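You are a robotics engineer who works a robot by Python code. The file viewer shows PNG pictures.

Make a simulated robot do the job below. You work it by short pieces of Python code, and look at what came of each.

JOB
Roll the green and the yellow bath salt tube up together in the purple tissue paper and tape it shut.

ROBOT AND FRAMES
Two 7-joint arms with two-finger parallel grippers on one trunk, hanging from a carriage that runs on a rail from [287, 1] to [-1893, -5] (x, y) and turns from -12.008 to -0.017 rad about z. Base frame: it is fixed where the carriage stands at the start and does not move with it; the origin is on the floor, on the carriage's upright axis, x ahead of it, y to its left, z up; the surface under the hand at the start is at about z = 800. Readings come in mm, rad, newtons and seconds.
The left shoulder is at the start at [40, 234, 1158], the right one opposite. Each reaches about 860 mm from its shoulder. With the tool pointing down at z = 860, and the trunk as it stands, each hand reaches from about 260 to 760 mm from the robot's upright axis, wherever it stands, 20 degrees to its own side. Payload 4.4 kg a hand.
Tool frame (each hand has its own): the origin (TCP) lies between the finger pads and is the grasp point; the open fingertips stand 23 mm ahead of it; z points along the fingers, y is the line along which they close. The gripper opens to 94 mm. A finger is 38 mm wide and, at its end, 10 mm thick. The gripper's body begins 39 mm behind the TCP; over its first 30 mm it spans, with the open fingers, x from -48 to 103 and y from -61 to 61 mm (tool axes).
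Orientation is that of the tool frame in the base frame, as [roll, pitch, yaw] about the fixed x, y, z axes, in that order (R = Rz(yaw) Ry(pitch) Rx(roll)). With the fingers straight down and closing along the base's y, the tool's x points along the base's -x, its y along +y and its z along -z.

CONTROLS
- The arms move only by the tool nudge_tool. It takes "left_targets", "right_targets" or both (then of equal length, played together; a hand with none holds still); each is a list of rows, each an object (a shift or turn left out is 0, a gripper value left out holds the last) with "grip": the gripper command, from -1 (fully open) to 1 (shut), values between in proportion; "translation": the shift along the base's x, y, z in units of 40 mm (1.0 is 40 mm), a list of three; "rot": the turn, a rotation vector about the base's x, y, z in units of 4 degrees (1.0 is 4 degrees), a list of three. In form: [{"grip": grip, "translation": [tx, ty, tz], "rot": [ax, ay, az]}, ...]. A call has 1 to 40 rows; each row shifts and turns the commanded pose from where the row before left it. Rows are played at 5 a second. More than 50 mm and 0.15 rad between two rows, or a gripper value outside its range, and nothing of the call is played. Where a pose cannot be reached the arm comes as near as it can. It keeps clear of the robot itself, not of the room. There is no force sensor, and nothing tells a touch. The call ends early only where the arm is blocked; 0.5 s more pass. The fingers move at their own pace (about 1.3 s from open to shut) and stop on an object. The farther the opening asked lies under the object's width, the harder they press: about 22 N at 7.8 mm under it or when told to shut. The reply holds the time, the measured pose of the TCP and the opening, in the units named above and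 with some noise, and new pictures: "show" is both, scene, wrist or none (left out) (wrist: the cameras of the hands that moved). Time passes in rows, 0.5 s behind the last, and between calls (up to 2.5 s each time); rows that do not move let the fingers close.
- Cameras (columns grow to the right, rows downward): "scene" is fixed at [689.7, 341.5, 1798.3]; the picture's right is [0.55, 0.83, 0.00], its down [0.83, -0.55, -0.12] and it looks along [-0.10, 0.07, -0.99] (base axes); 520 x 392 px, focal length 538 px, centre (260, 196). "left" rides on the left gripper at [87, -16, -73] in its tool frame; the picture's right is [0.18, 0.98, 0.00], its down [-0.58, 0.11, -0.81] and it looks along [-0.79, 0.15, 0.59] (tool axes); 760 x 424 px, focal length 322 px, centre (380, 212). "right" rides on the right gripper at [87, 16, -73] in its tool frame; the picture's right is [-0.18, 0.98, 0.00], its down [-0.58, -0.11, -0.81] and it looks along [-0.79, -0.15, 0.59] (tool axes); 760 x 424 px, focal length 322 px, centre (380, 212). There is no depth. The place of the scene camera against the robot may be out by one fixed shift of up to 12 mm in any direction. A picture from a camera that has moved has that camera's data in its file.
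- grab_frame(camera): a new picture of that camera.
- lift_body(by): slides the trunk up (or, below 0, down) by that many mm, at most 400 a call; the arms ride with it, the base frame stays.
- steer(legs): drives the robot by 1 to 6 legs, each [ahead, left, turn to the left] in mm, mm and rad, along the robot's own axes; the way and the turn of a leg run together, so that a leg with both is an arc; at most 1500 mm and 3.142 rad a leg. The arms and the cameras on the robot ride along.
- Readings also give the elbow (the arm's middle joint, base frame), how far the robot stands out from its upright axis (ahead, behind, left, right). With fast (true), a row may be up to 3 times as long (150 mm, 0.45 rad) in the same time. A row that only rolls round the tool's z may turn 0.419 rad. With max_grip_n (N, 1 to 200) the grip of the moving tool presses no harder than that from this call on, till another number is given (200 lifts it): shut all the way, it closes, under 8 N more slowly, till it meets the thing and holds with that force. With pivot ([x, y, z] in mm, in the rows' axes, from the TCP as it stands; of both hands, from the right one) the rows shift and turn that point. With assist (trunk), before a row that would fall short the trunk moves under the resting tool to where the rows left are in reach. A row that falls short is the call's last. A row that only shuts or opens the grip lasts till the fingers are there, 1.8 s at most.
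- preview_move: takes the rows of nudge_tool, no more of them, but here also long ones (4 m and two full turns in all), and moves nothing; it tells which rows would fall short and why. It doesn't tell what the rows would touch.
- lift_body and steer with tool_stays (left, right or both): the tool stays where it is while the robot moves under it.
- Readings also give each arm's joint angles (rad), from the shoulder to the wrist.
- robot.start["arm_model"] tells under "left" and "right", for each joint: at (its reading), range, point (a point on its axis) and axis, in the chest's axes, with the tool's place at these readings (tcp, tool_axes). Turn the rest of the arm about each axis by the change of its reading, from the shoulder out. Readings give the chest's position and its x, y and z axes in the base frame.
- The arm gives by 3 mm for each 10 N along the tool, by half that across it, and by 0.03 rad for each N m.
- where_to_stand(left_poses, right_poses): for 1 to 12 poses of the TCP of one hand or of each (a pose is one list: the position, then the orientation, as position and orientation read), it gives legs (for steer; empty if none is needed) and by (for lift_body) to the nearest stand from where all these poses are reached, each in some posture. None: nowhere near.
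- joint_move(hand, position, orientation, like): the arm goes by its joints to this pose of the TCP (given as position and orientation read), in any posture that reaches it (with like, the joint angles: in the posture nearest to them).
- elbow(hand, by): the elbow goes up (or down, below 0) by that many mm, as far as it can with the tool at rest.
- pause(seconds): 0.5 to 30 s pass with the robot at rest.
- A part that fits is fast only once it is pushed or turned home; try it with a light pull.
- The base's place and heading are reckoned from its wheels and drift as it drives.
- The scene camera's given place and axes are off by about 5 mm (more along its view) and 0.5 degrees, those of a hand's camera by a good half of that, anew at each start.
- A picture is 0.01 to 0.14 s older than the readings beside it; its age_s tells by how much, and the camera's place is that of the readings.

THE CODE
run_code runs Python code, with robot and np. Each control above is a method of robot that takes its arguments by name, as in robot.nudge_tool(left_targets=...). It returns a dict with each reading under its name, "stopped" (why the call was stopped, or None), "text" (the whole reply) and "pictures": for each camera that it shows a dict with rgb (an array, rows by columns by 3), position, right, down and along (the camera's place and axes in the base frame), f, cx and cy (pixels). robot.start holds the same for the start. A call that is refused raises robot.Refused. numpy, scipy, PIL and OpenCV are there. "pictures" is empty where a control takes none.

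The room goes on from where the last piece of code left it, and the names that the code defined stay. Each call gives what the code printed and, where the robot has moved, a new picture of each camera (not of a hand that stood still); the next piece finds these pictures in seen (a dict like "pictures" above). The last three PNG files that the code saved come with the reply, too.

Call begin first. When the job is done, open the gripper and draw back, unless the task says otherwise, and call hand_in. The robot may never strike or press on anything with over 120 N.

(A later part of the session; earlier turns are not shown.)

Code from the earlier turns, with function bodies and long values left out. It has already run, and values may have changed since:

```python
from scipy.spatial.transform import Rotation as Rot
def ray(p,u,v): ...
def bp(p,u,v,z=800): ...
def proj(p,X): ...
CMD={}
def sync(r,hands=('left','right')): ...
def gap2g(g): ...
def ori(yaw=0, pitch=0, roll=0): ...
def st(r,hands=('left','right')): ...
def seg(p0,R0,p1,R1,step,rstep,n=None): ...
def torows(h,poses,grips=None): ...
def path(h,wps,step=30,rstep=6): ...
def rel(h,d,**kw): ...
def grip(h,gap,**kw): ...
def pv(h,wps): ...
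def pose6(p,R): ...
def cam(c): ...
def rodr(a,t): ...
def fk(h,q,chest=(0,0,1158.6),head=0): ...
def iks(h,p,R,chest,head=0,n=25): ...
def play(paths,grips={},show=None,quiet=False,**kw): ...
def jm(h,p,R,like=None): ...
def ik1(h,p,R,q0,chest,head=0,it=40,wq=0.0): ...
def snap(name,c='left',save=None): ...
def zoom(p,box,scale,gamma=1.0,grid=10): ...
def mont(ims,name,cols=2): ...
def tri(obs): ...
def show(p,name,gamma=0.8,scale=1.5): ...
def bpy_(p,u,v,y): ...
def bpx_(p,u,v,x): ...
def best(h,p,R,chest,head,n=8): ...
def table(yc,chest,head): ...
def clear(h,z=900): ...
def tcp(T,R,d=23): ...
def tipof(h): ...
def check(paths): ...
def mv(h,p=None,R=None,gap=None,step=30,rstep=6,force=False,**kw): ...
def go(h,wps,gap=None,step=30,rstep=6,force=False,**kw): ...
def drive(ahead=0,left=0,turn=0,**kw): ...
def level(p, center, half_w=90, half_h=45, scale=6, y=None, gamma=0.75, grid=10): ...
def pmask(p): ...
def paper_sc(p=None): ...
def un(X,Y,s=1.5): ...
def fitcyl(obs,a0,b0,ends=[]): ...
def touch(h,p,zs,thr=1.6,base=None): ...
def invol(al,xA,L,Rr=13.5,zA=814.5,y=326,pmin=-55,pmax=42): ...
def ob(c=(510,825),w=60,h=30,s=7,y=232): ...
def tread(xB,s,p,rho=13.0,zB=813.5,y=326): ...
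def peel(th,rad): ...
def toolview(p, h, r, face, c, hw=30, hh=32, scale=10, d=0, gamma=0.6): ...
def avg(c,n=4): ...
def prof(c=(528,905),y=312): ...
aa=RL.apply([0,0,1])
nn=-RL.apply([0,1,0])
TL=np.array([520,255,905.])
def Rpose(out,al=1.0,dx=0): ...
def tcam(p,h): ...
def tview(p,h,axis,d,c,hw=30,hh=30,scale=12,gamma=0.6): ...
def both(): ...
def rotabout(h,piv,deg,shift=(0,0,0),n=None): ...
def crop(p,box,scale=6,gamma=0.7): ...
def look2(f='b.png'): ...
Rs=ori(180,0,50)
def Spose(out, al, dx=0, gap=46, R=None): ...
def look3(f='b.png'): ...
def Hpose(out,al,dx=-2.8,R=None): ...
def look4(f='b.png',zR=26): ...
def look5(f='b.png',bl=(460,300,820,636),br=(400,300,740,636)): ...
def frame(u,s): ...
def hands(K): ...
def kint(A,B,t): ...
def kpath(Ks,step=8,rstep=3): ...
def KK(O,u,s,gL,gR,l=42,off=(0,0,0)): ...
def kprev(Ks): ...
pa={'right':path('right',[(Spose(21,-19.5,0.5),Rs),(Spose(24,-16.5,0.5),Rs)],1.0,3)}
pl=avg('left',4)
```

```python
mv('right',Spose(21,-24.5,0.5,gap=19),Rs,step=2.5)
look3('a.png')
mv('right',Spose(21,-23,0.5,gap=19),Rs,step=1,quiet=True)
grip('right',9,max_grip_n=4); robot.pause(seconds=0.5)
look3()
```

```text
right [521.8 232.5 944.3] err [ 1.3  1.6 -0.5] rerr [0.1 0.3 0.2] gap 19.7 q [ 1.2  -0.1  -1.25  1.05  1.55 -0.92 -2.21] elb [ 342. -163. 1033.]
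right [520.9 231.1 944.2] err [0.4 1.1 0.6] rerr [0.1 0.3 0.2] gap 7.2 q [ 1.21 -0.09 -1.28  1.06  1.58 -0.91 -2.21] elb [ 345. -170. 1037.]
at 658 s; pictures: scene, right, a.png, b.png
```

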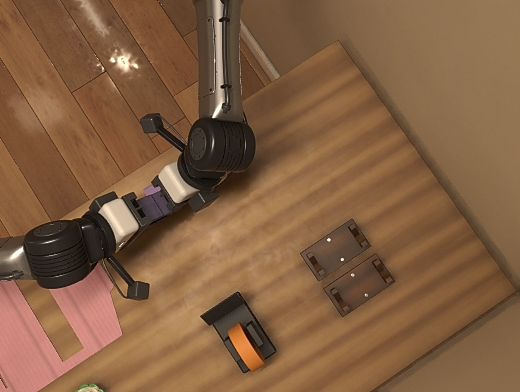

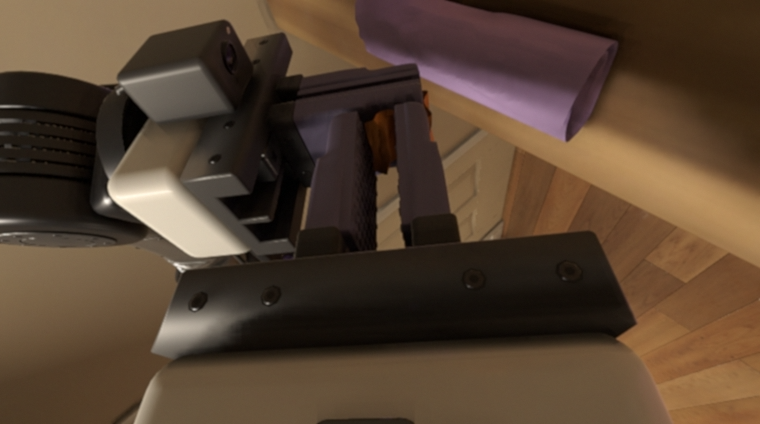

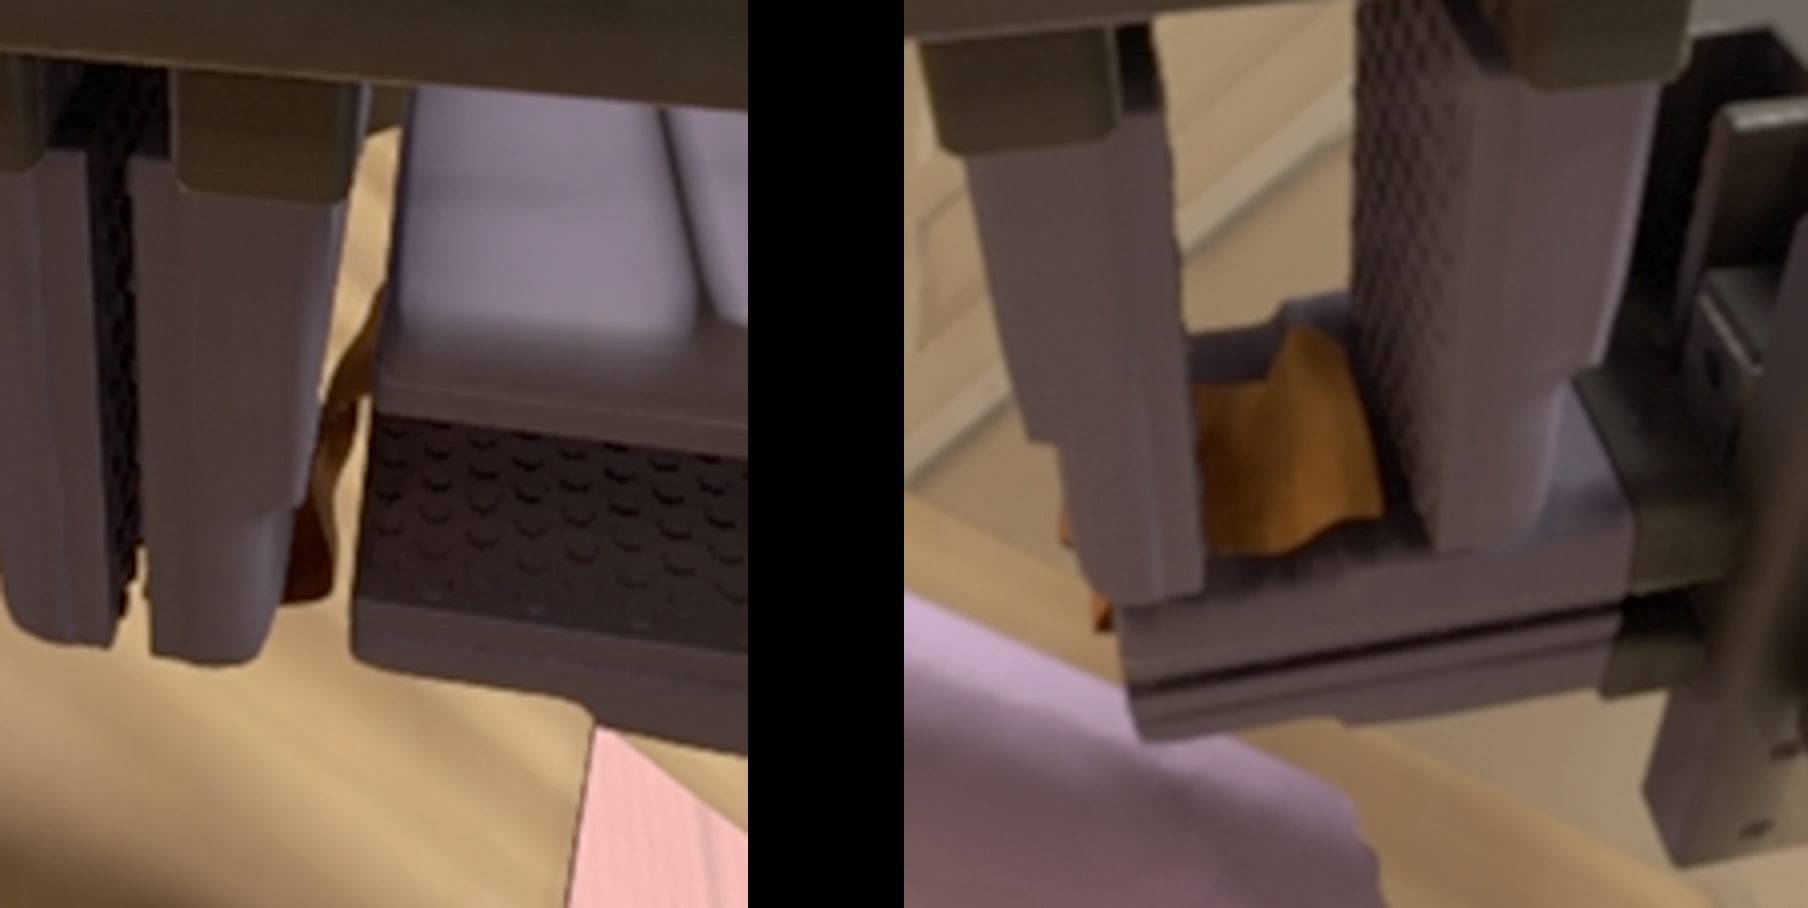

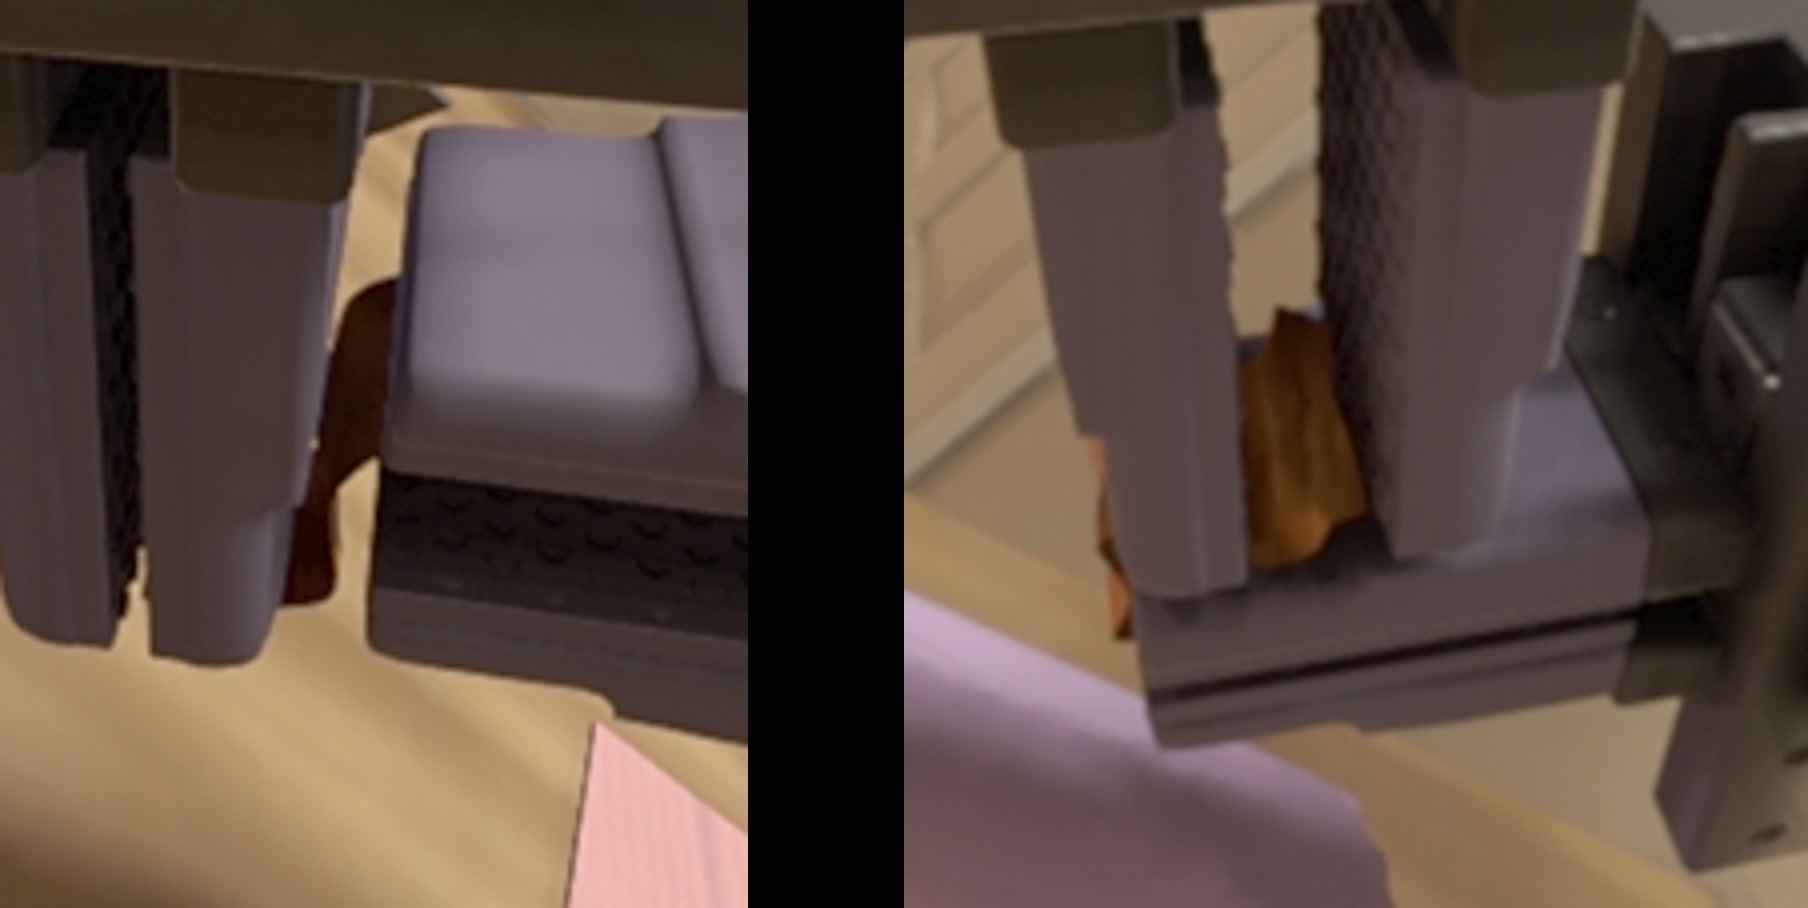

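```python
grip('right',0,max_grip_n=4); r=robot.pause(seconds=0.5); st(r,['right'])
look3('a.png')
mv('right',Spose(27,-20,0.5,gap=19),Rs,step=1.2)
look3()
```

```text
right [520.9 230.9 944. ] err [0.4 0.9 0.4] rerr [-0.1  0.2  0.2] gap 6.3 q [ 1.21 -0.09 -1.28  1.06  1.58 -0.91 -2.21] elb [ 345. -170. 1037.]
right [520.9 230.9 944. ] err [0.4 0.9 0.4] rerr [-0.1  0.2  0.2] gap 6.3 q [ 1.21 -0.09 -1.28  1.06  1.58 -0.91 -2.21] elb [ 345. -170. 1037.]
right [522.3 224.8 946. ] err [1.8 1.4 0.8] rerr [-0.1  0.2  0.2] gap 6.3 q [ 1.21 -0.08 -1.28  1.08  1.57 -0.91 -2.2 ] elb [ 347. -172. 1033.]
at 662 s; pictures: scene, right, a.png, b.png
```

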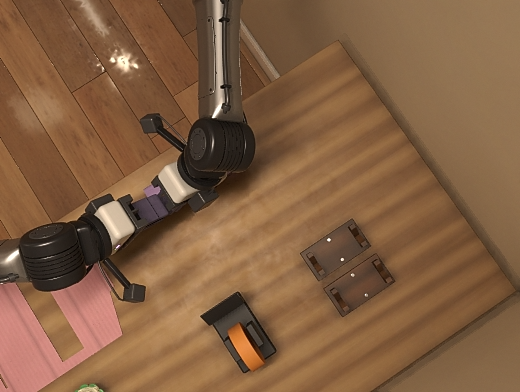

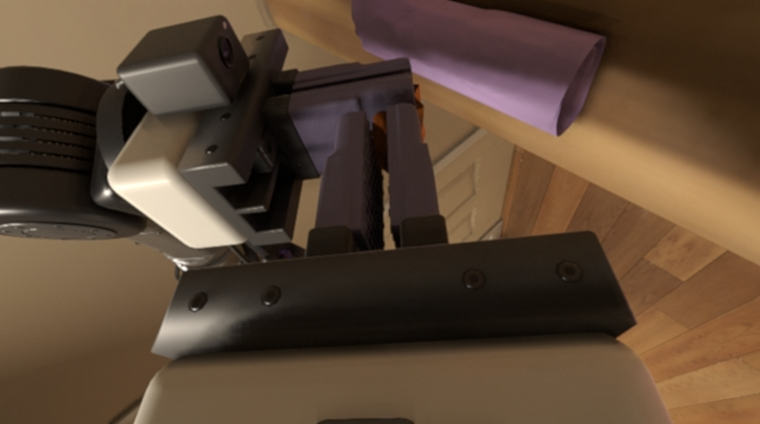

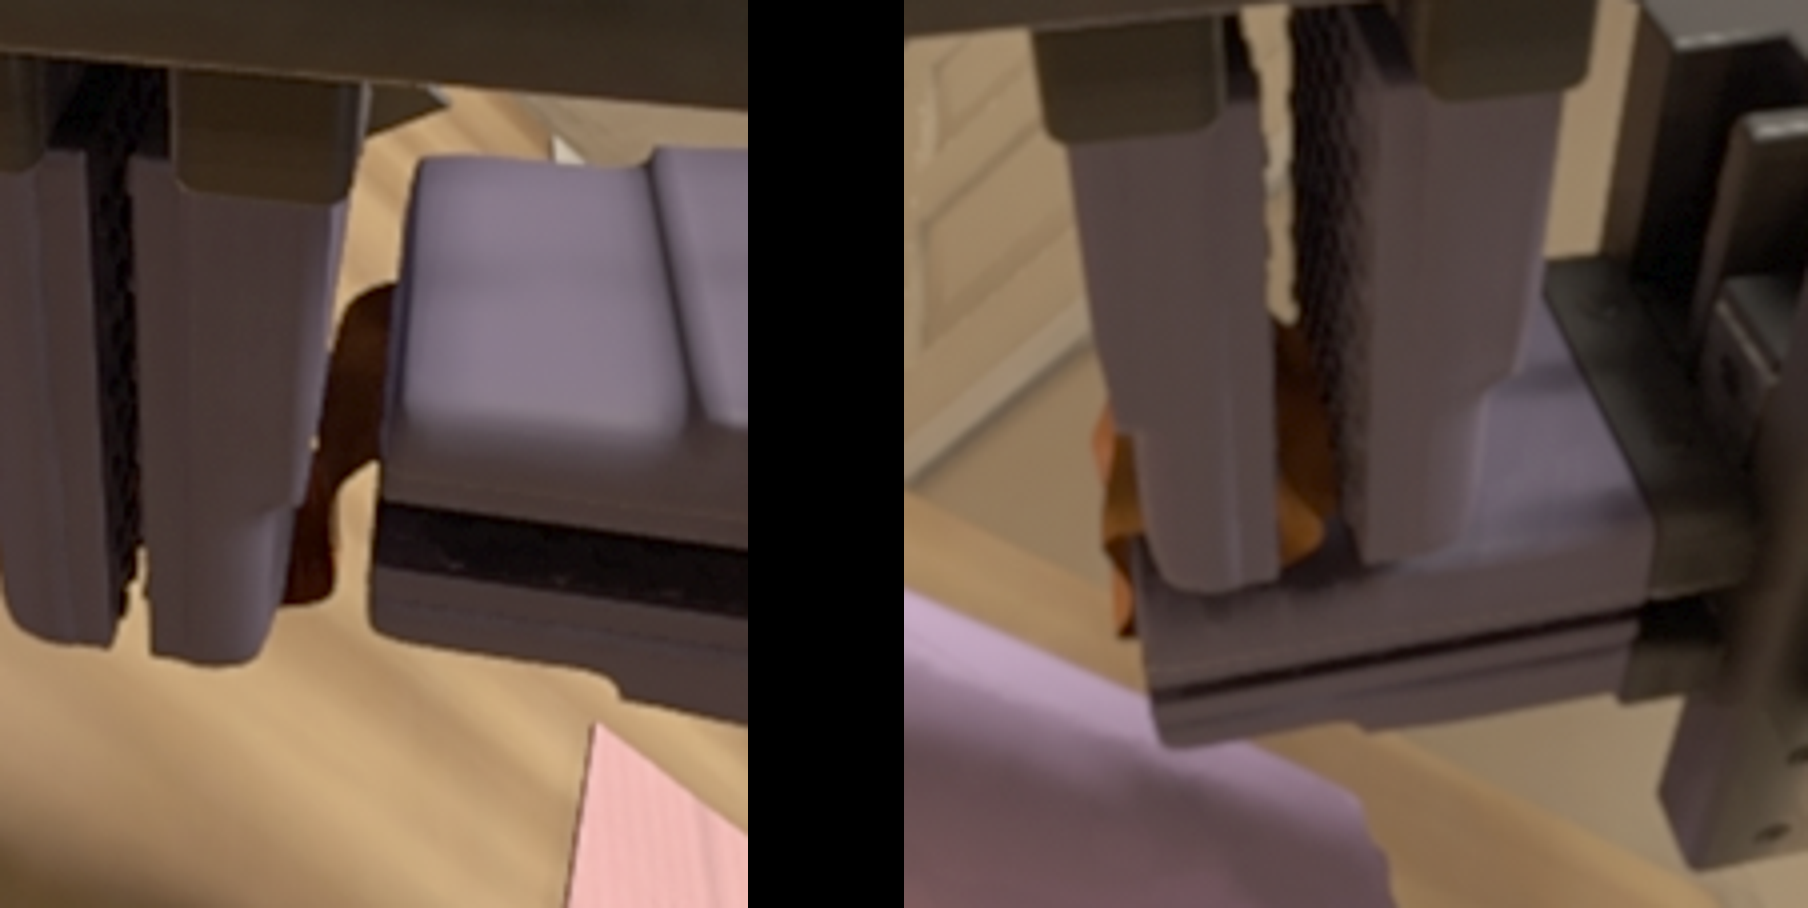

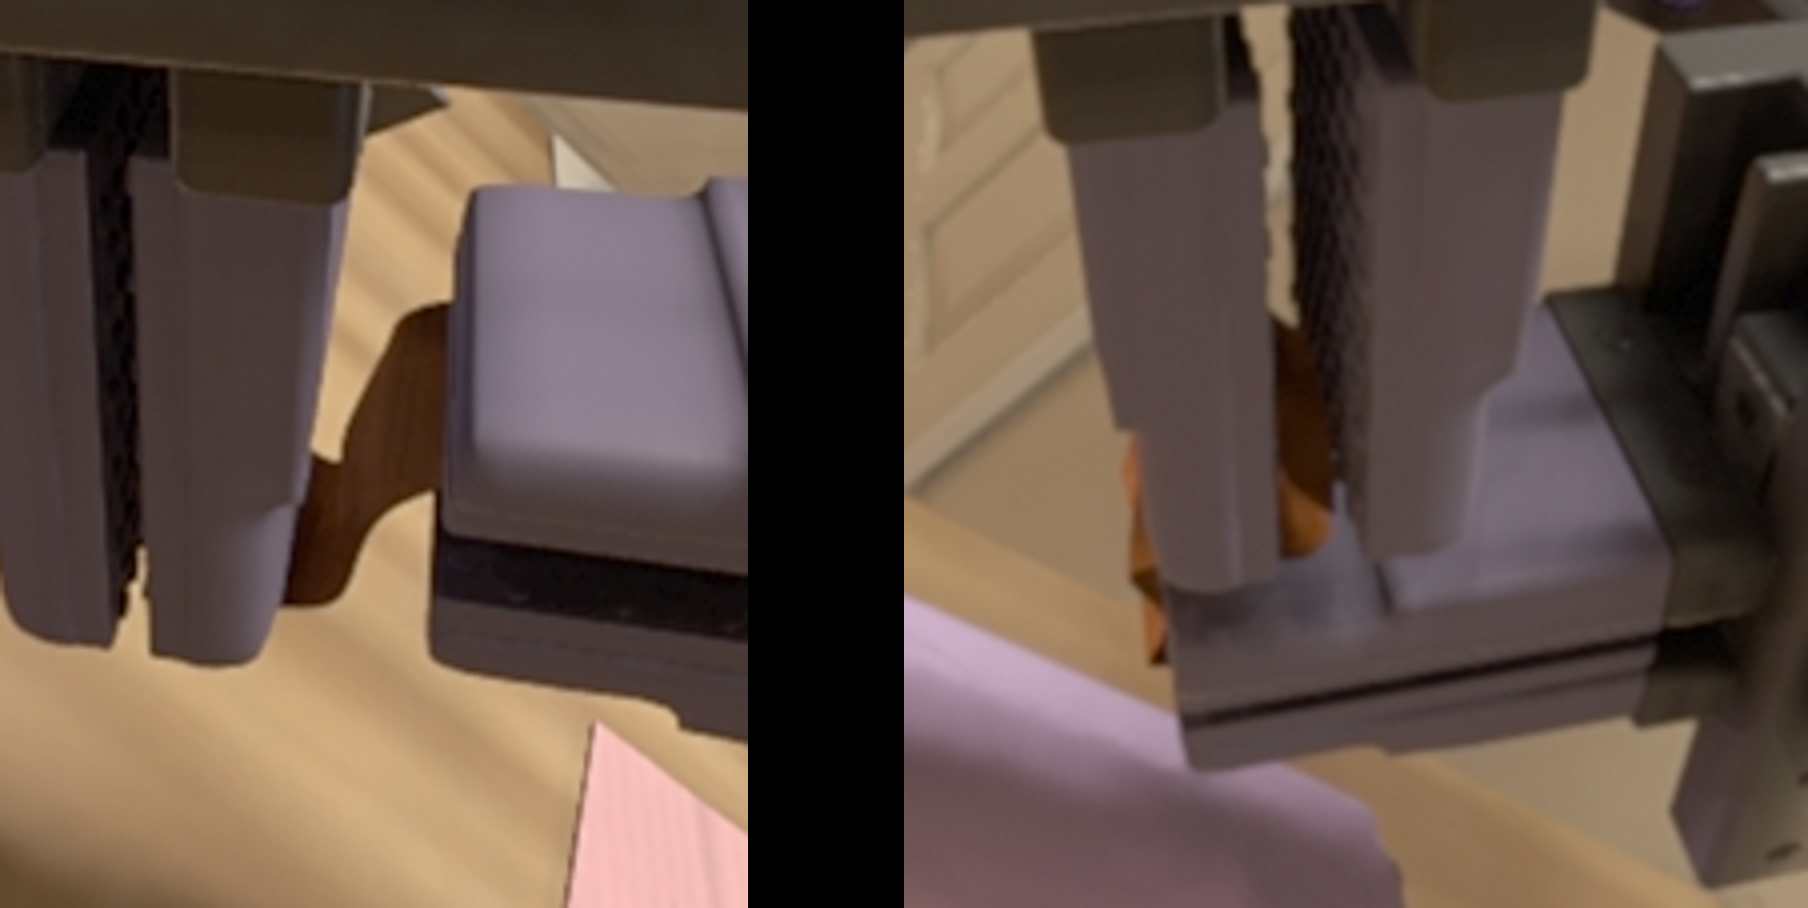

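```python
grip('right',0,max_grip_n=8); r=robot.pause(seconds=0.5); st(r,['right'])
look3()
```

```text
right [522.3 225.1 946. ] err [1.8 1.7 0.8] rerr [-0.1  0.2  0.2] gap 5.9 q [ 1.21 -0.08 -1.28  1.08  1.57 -0.91 -2.2 ] elb [ 347. -172. 1033.]
right [522.3 225.1 946. ] err [1.8 1.7 0.8] rerr [-0.1  0.2  0.2] gap 5.3 q [ 1.21 -0.08 -1.28  1.08  1.57 -0.91 -2.2 ] elb [ 347. -172. 1033.]
at 663 s; pictures: scene, b.png
```

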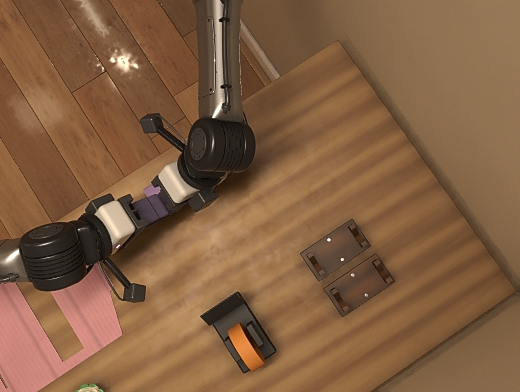

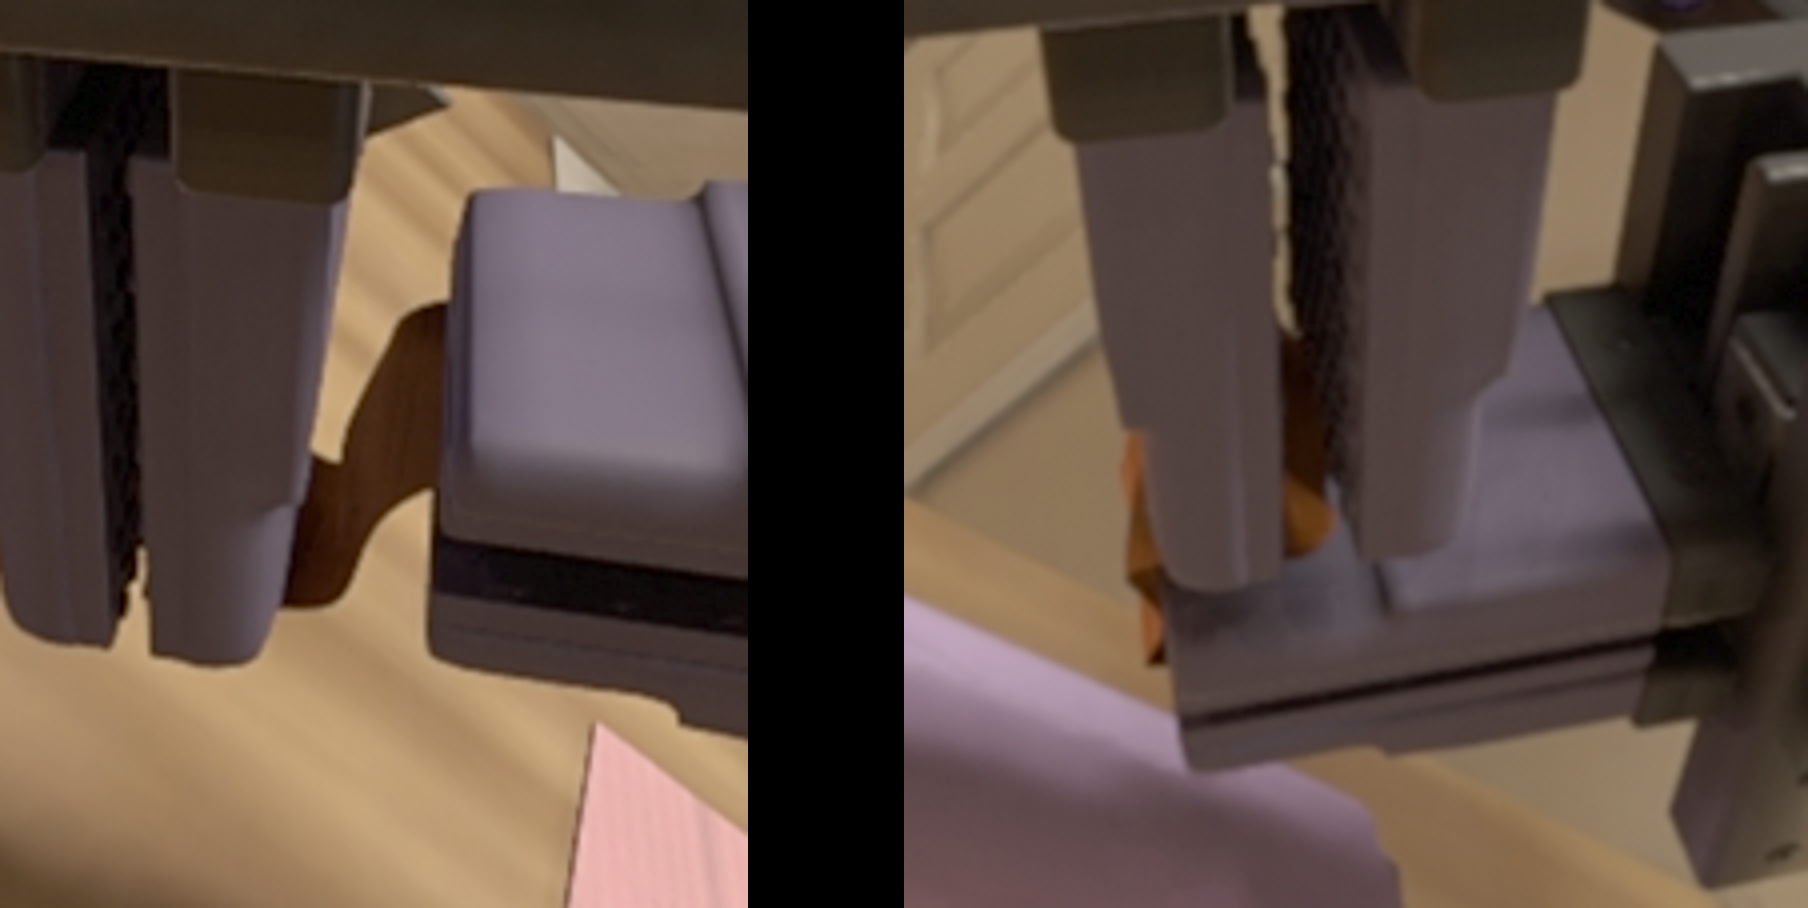

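```python
def Cp(out,al): return tcp(TL+nn*out+aa*al+[0.5,0,0],Rs)
pa={'right':path('right',[(Cp(32,-7),Rs),(Cp(36,-1),Rs),(Cp(37.5,5.5),Rs)],1.5,3)}
play(pa)
pl,pr=look5()
```

```text
right [520.9 206.3 941. ] err [0.4 1.2 1.3] rerr [-0.1  0.2  0.1] gap 2.8 q [ 1.19 -0.02 -1.28  1.14  1.57 -0.91 -2.19] elb [ 346. -192. 1026.]
at 666 s; pictures: scene, right, b.png
```

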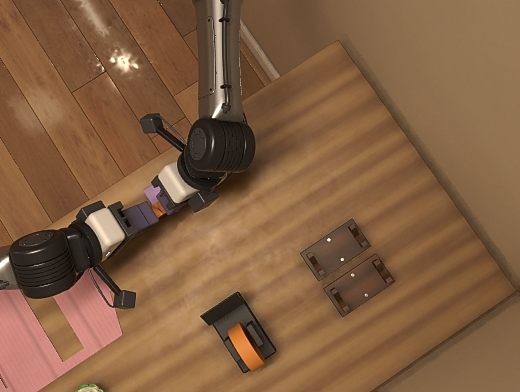

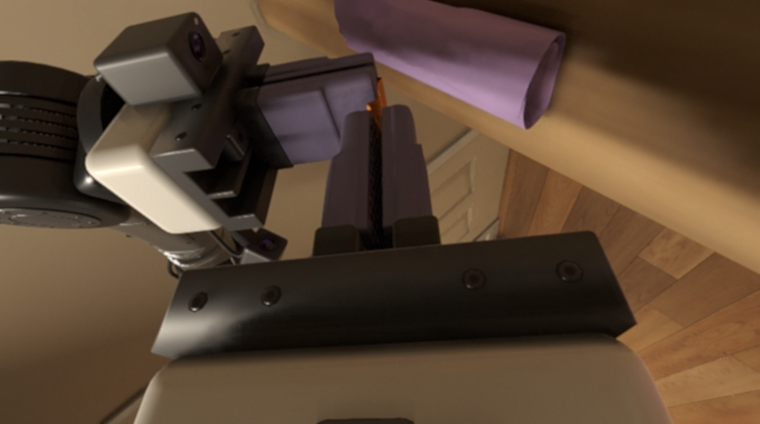

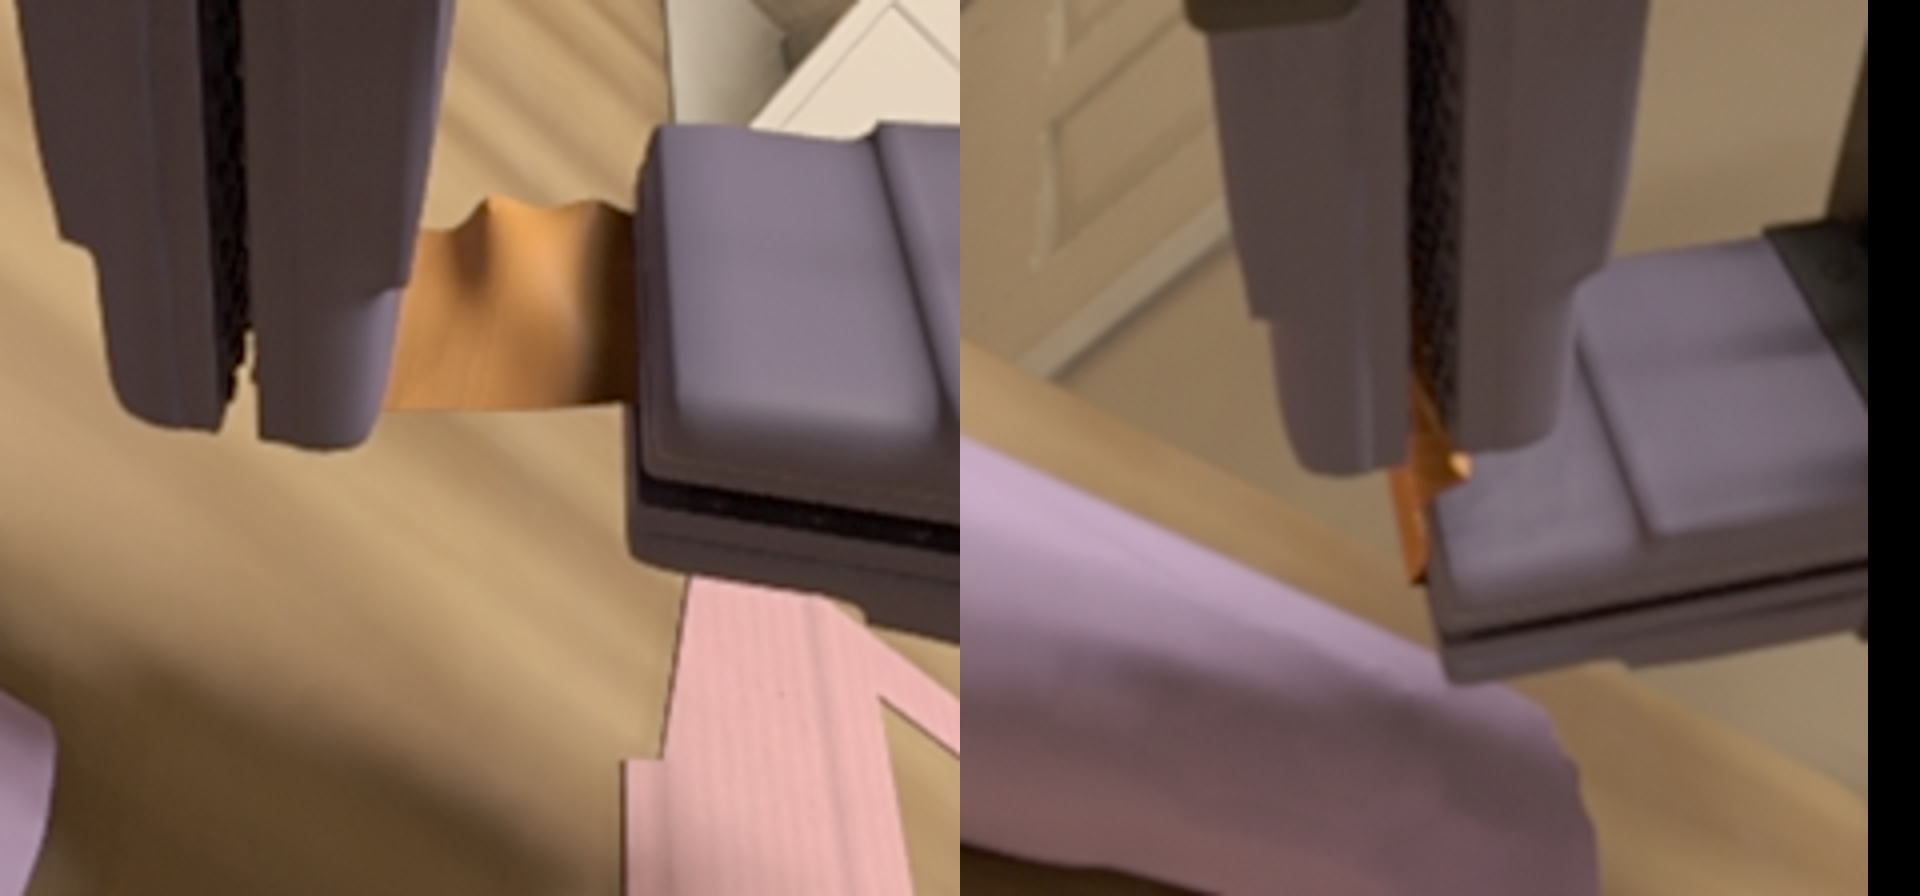

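```python
Kc=KK(TL,-nn,-aa,-90,0,37.5,(0,-5.5,0.5))
h=hands(Kc); print(h[1][0]-CMD['right'][0],h[0][0]-CMD['left'][0])
K1=KK([505,255,975],[0,1,0],[0,0,1],0,0,37.5,(0,-2,0.5))
def kgo(Kn,step=6,rstep=2.5,mid=[]):
    global Kc
    pa=kpath([Kc]+mid+[Kn],step,rstep)
    if not check(pa): raise RuntimeError('preview')
    r=play(pa); Kc=Kn
    # measured relative tip offset in the tape frame
    T={h:np.array(r[h+'_position'])+23*Rot.from_euler('xyz',r[h+'_orientation']).apply([0,0,1]) for h in ('left','right')}
    print('rel R-L in (u,s,w):',Kn['Q'].inv().apply(T['right']-T['left']).round(1),'tips',T['left'].round(1),T['right'].round(1))
    return r
r=kgo(kint(Kc,K1,0.4))
pl,pr=look5()
```

```text
[0. 0. 0.] [0. 0. 0.]
left [512.5 275.1 943.1] err [-1.5  0.2 -1.4] rerr [-0.   0.1  0. ] gap 1.7 q [ 1.05  0.95 -1.15  1.45  2.31 -1.17  0.19] elb [ 205.  525. 1053.]
right [514.9 199.4 954.8] err [0.4 1.3 0.9] rerr [ 0.1 -0.1 -0.1] gap 1.7 q [ 1.06  0.03 -1.14  1.24  1.65 -0.78 -2.35] elb [ 330. -215.  985.]
rel R-L in (u,s,w): [-37.4  -1.5   2.5] tips [512.5 255.2 931.6] [514.9 220.4 945.5]
at 669 s; pictures: scene, right, left, b.png
```

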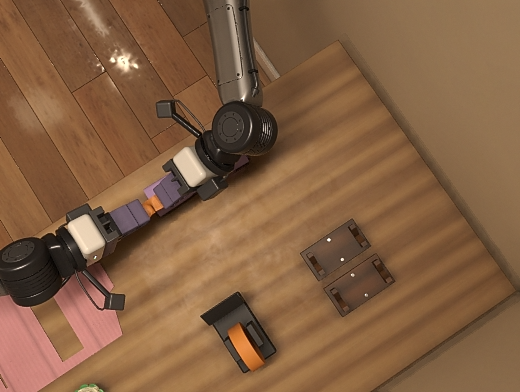

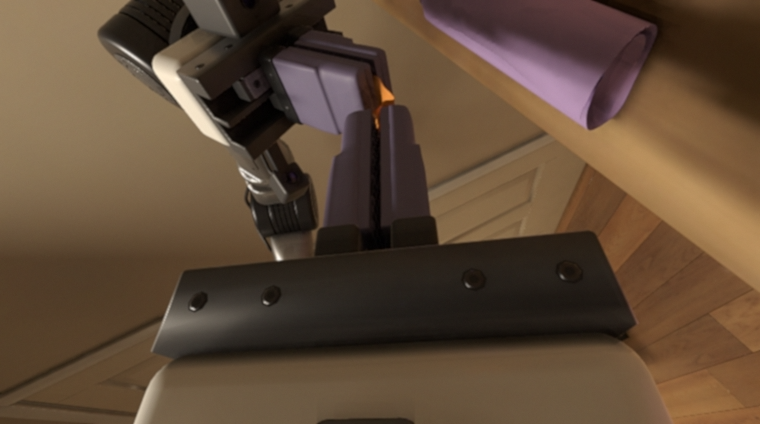

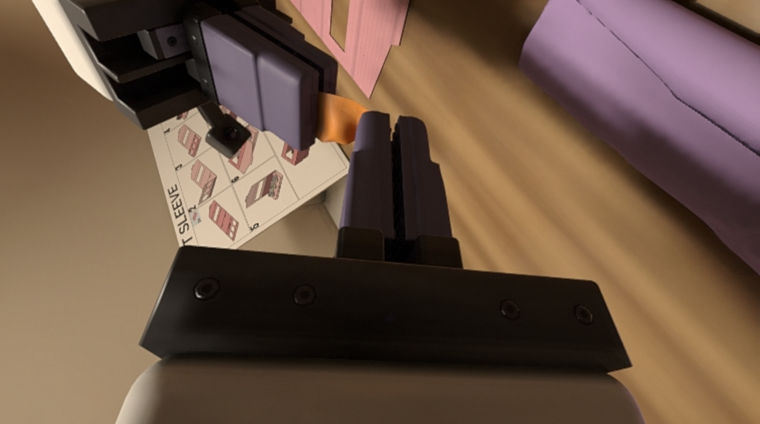

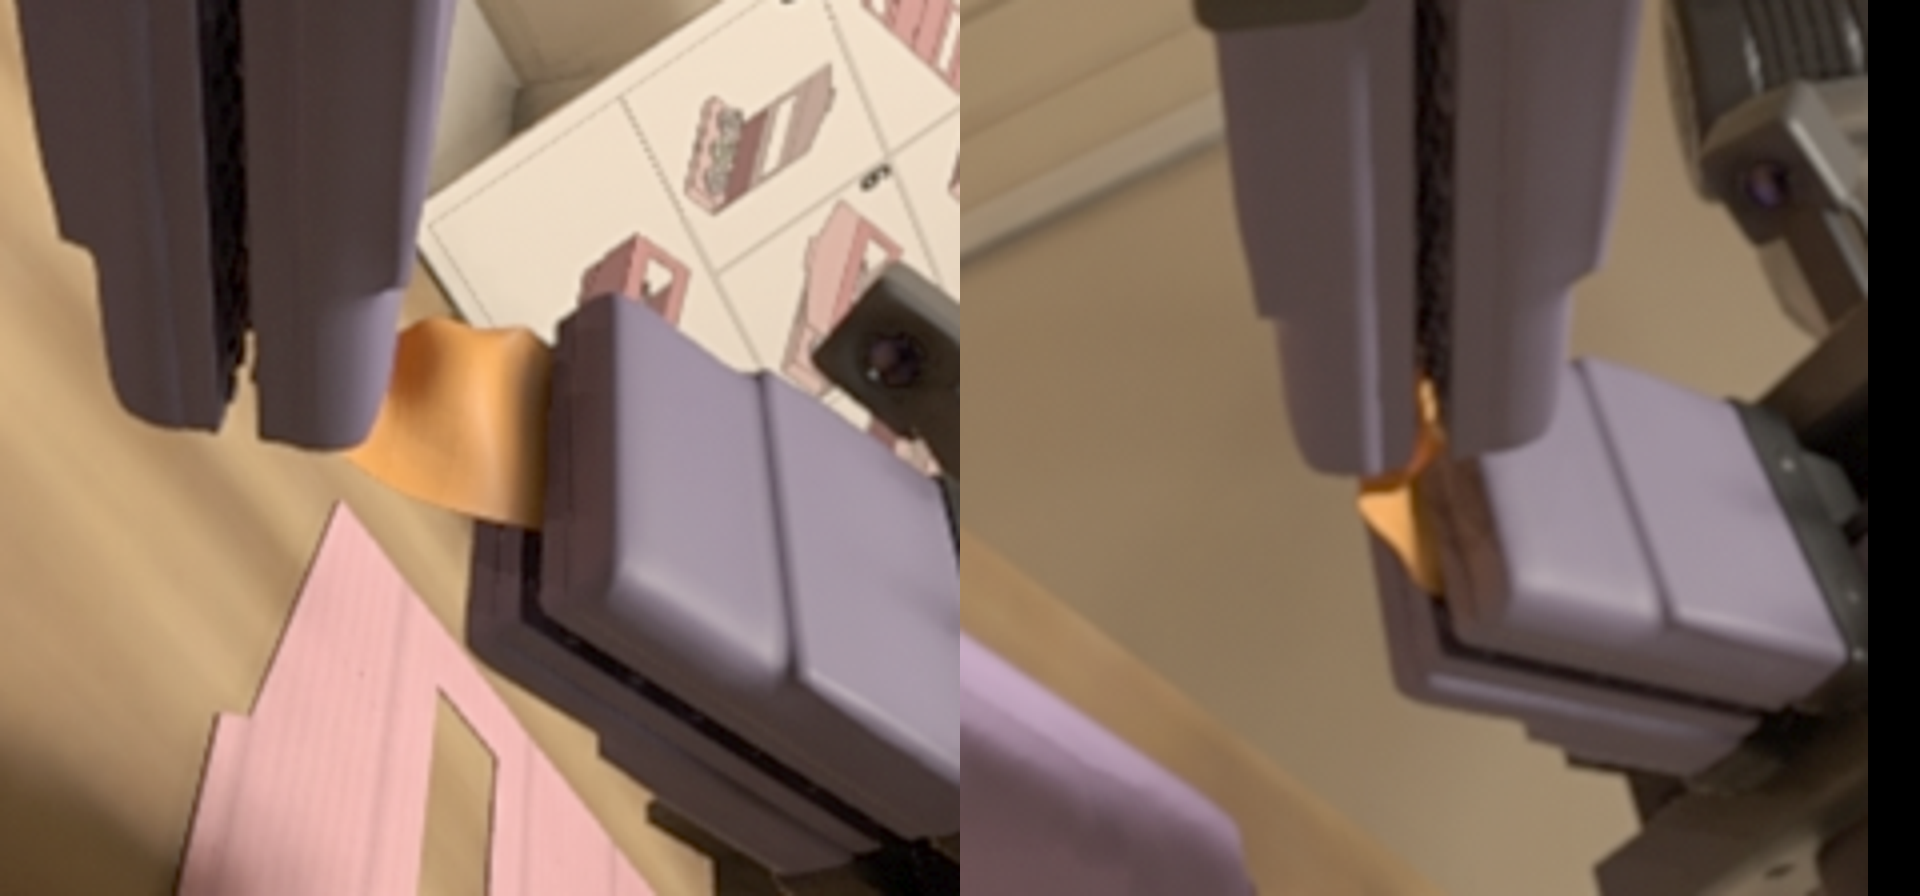

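```python
K1['l']=38.5
r=kgo(K1)
pl,pr=look5(bl=(400,330,760,636),br=(380,330,740,636))
sc=cam('scene')
```

```text
left [503.5 276.3 974.4] err [-1.5 -1.7 -0.6] rerr [-0.5 -0.   0. ] gap 1.7 q [ 0.74  0.86 -0.76  1.39  2.63 -1.27  0.02] elb [184. 510. 984.]
right [506.3 195.8 975.5] err [0.8 2.3 2.5] rerr [ 0.1 -0.3 -0.1] gap 1.7 q [ 0.83 -0.02 -0.89  1.25  1.91 -0.73 -2.78] elb [ 287. -202.  918.]
rel R-L in (u,s,w): [-34.5   0.9   2.8] tips [503.5 253.3 974.6] [506.3 218.8 975.5]
at 672 s; pictures: scene, right, left, b.png
```

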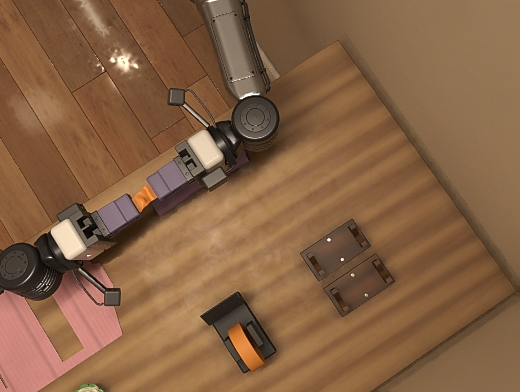

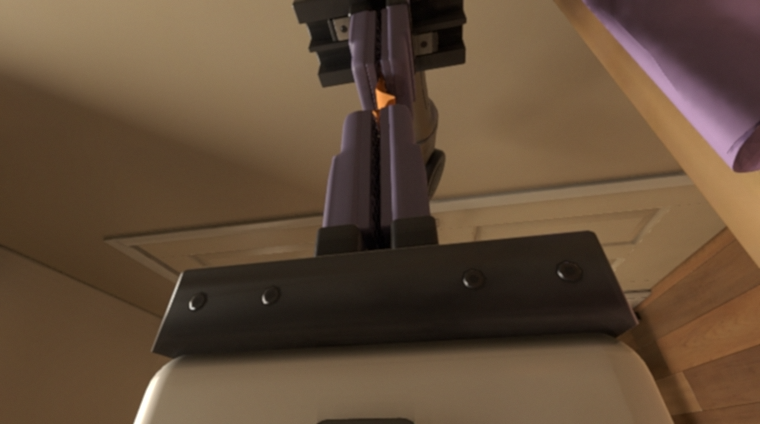

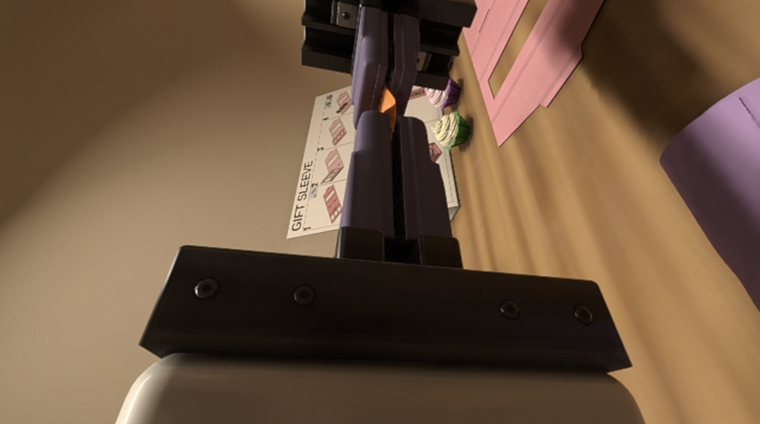

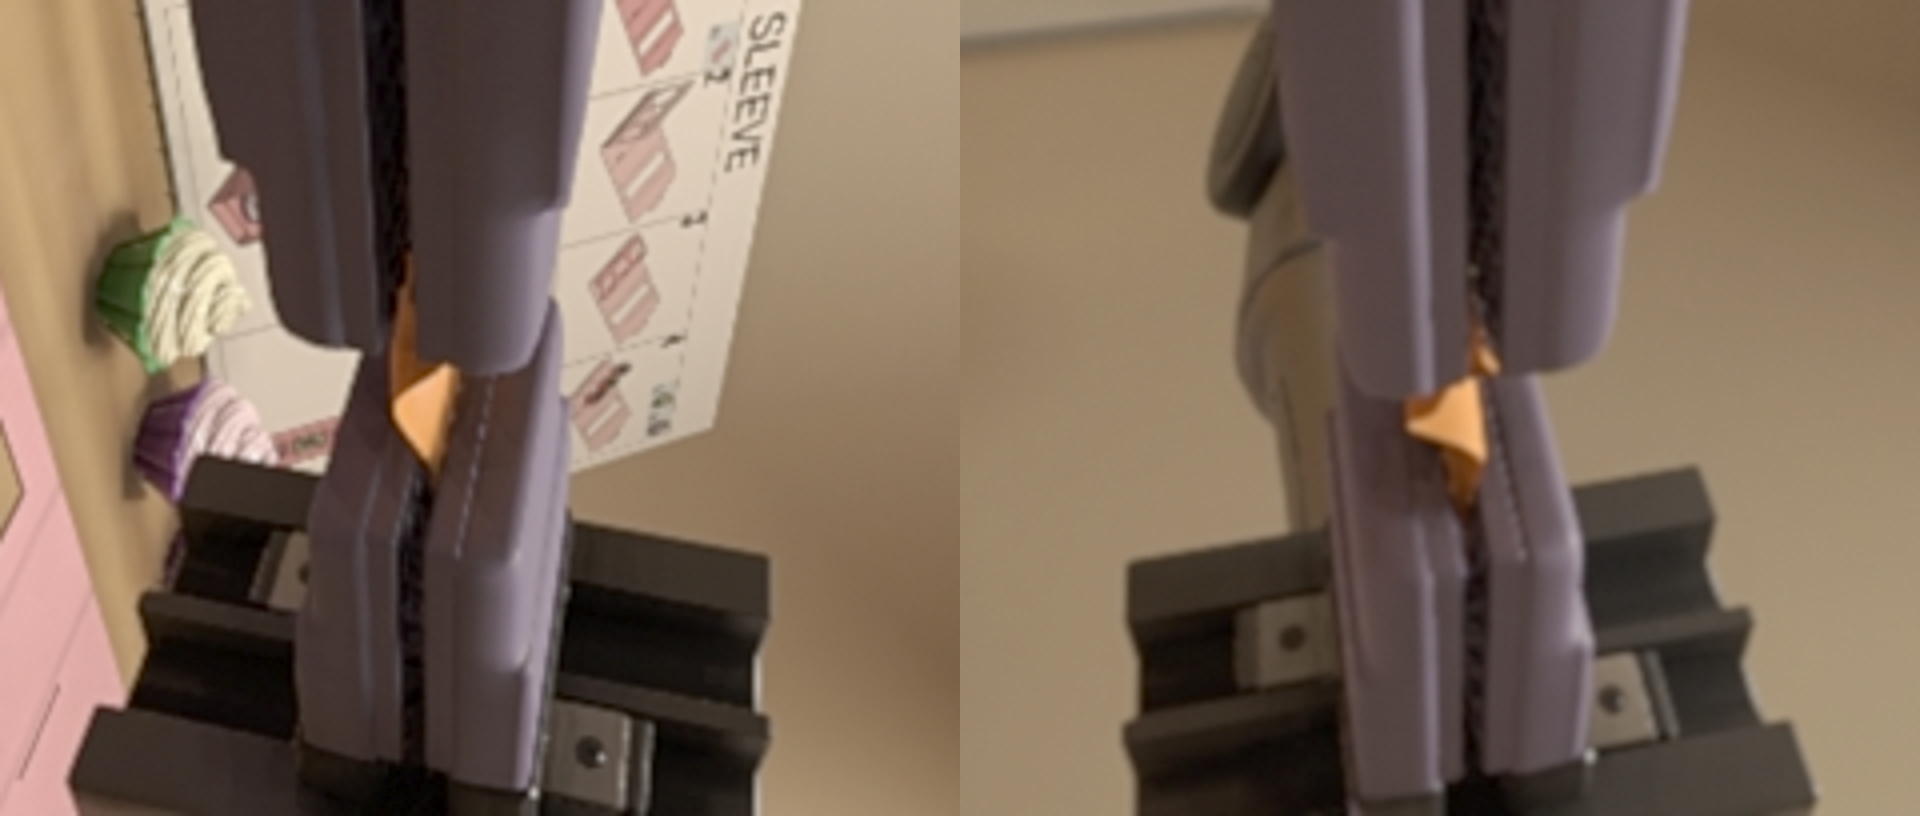

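```python
def sz(c=(143,197),hw=30,scale=14,n=6):
    p=avg('scene',n); return zoom(p,(c[0]-hw,c[1]-hw,c[0]+hw,c[1]+hw),scale,0.8,0)
s0=sz()
Kn=dict(Kc); Kn['l']=43.5
r=kgo(Kn,step=1.2)
mont([s0,sz()],'a.png',2)
pl,pr=look5(bl=(440,380,700,600),br=(420,380,680,600))
```

```text
left [504.5 275.5 974.1] err [-0.5 -2.5 -0.9] rerr [-0.2 -0.   0. ] gap 1.7 q [ 0.74  0.86 -0.76  1.39  2.63 -1.27  0.02] elb [185. 506. 984.]
right [505.  192.5 975. ] err [-0.5  4.   2. ] rerr [ 0.1 -0.3 -0.1] gap 1.7 q [ 0.83 -0.   -0.88  1.27  1.91 -0.73 -2.77] elb [ 284. -205.  916.]
rel R-L in (u,s,w): [-37.    0.9   0.5] tips [504.5 252.5 974.2] [505.  215.5 975. ]
at 673 s; pictures: scene, right, a.png, b.png
```

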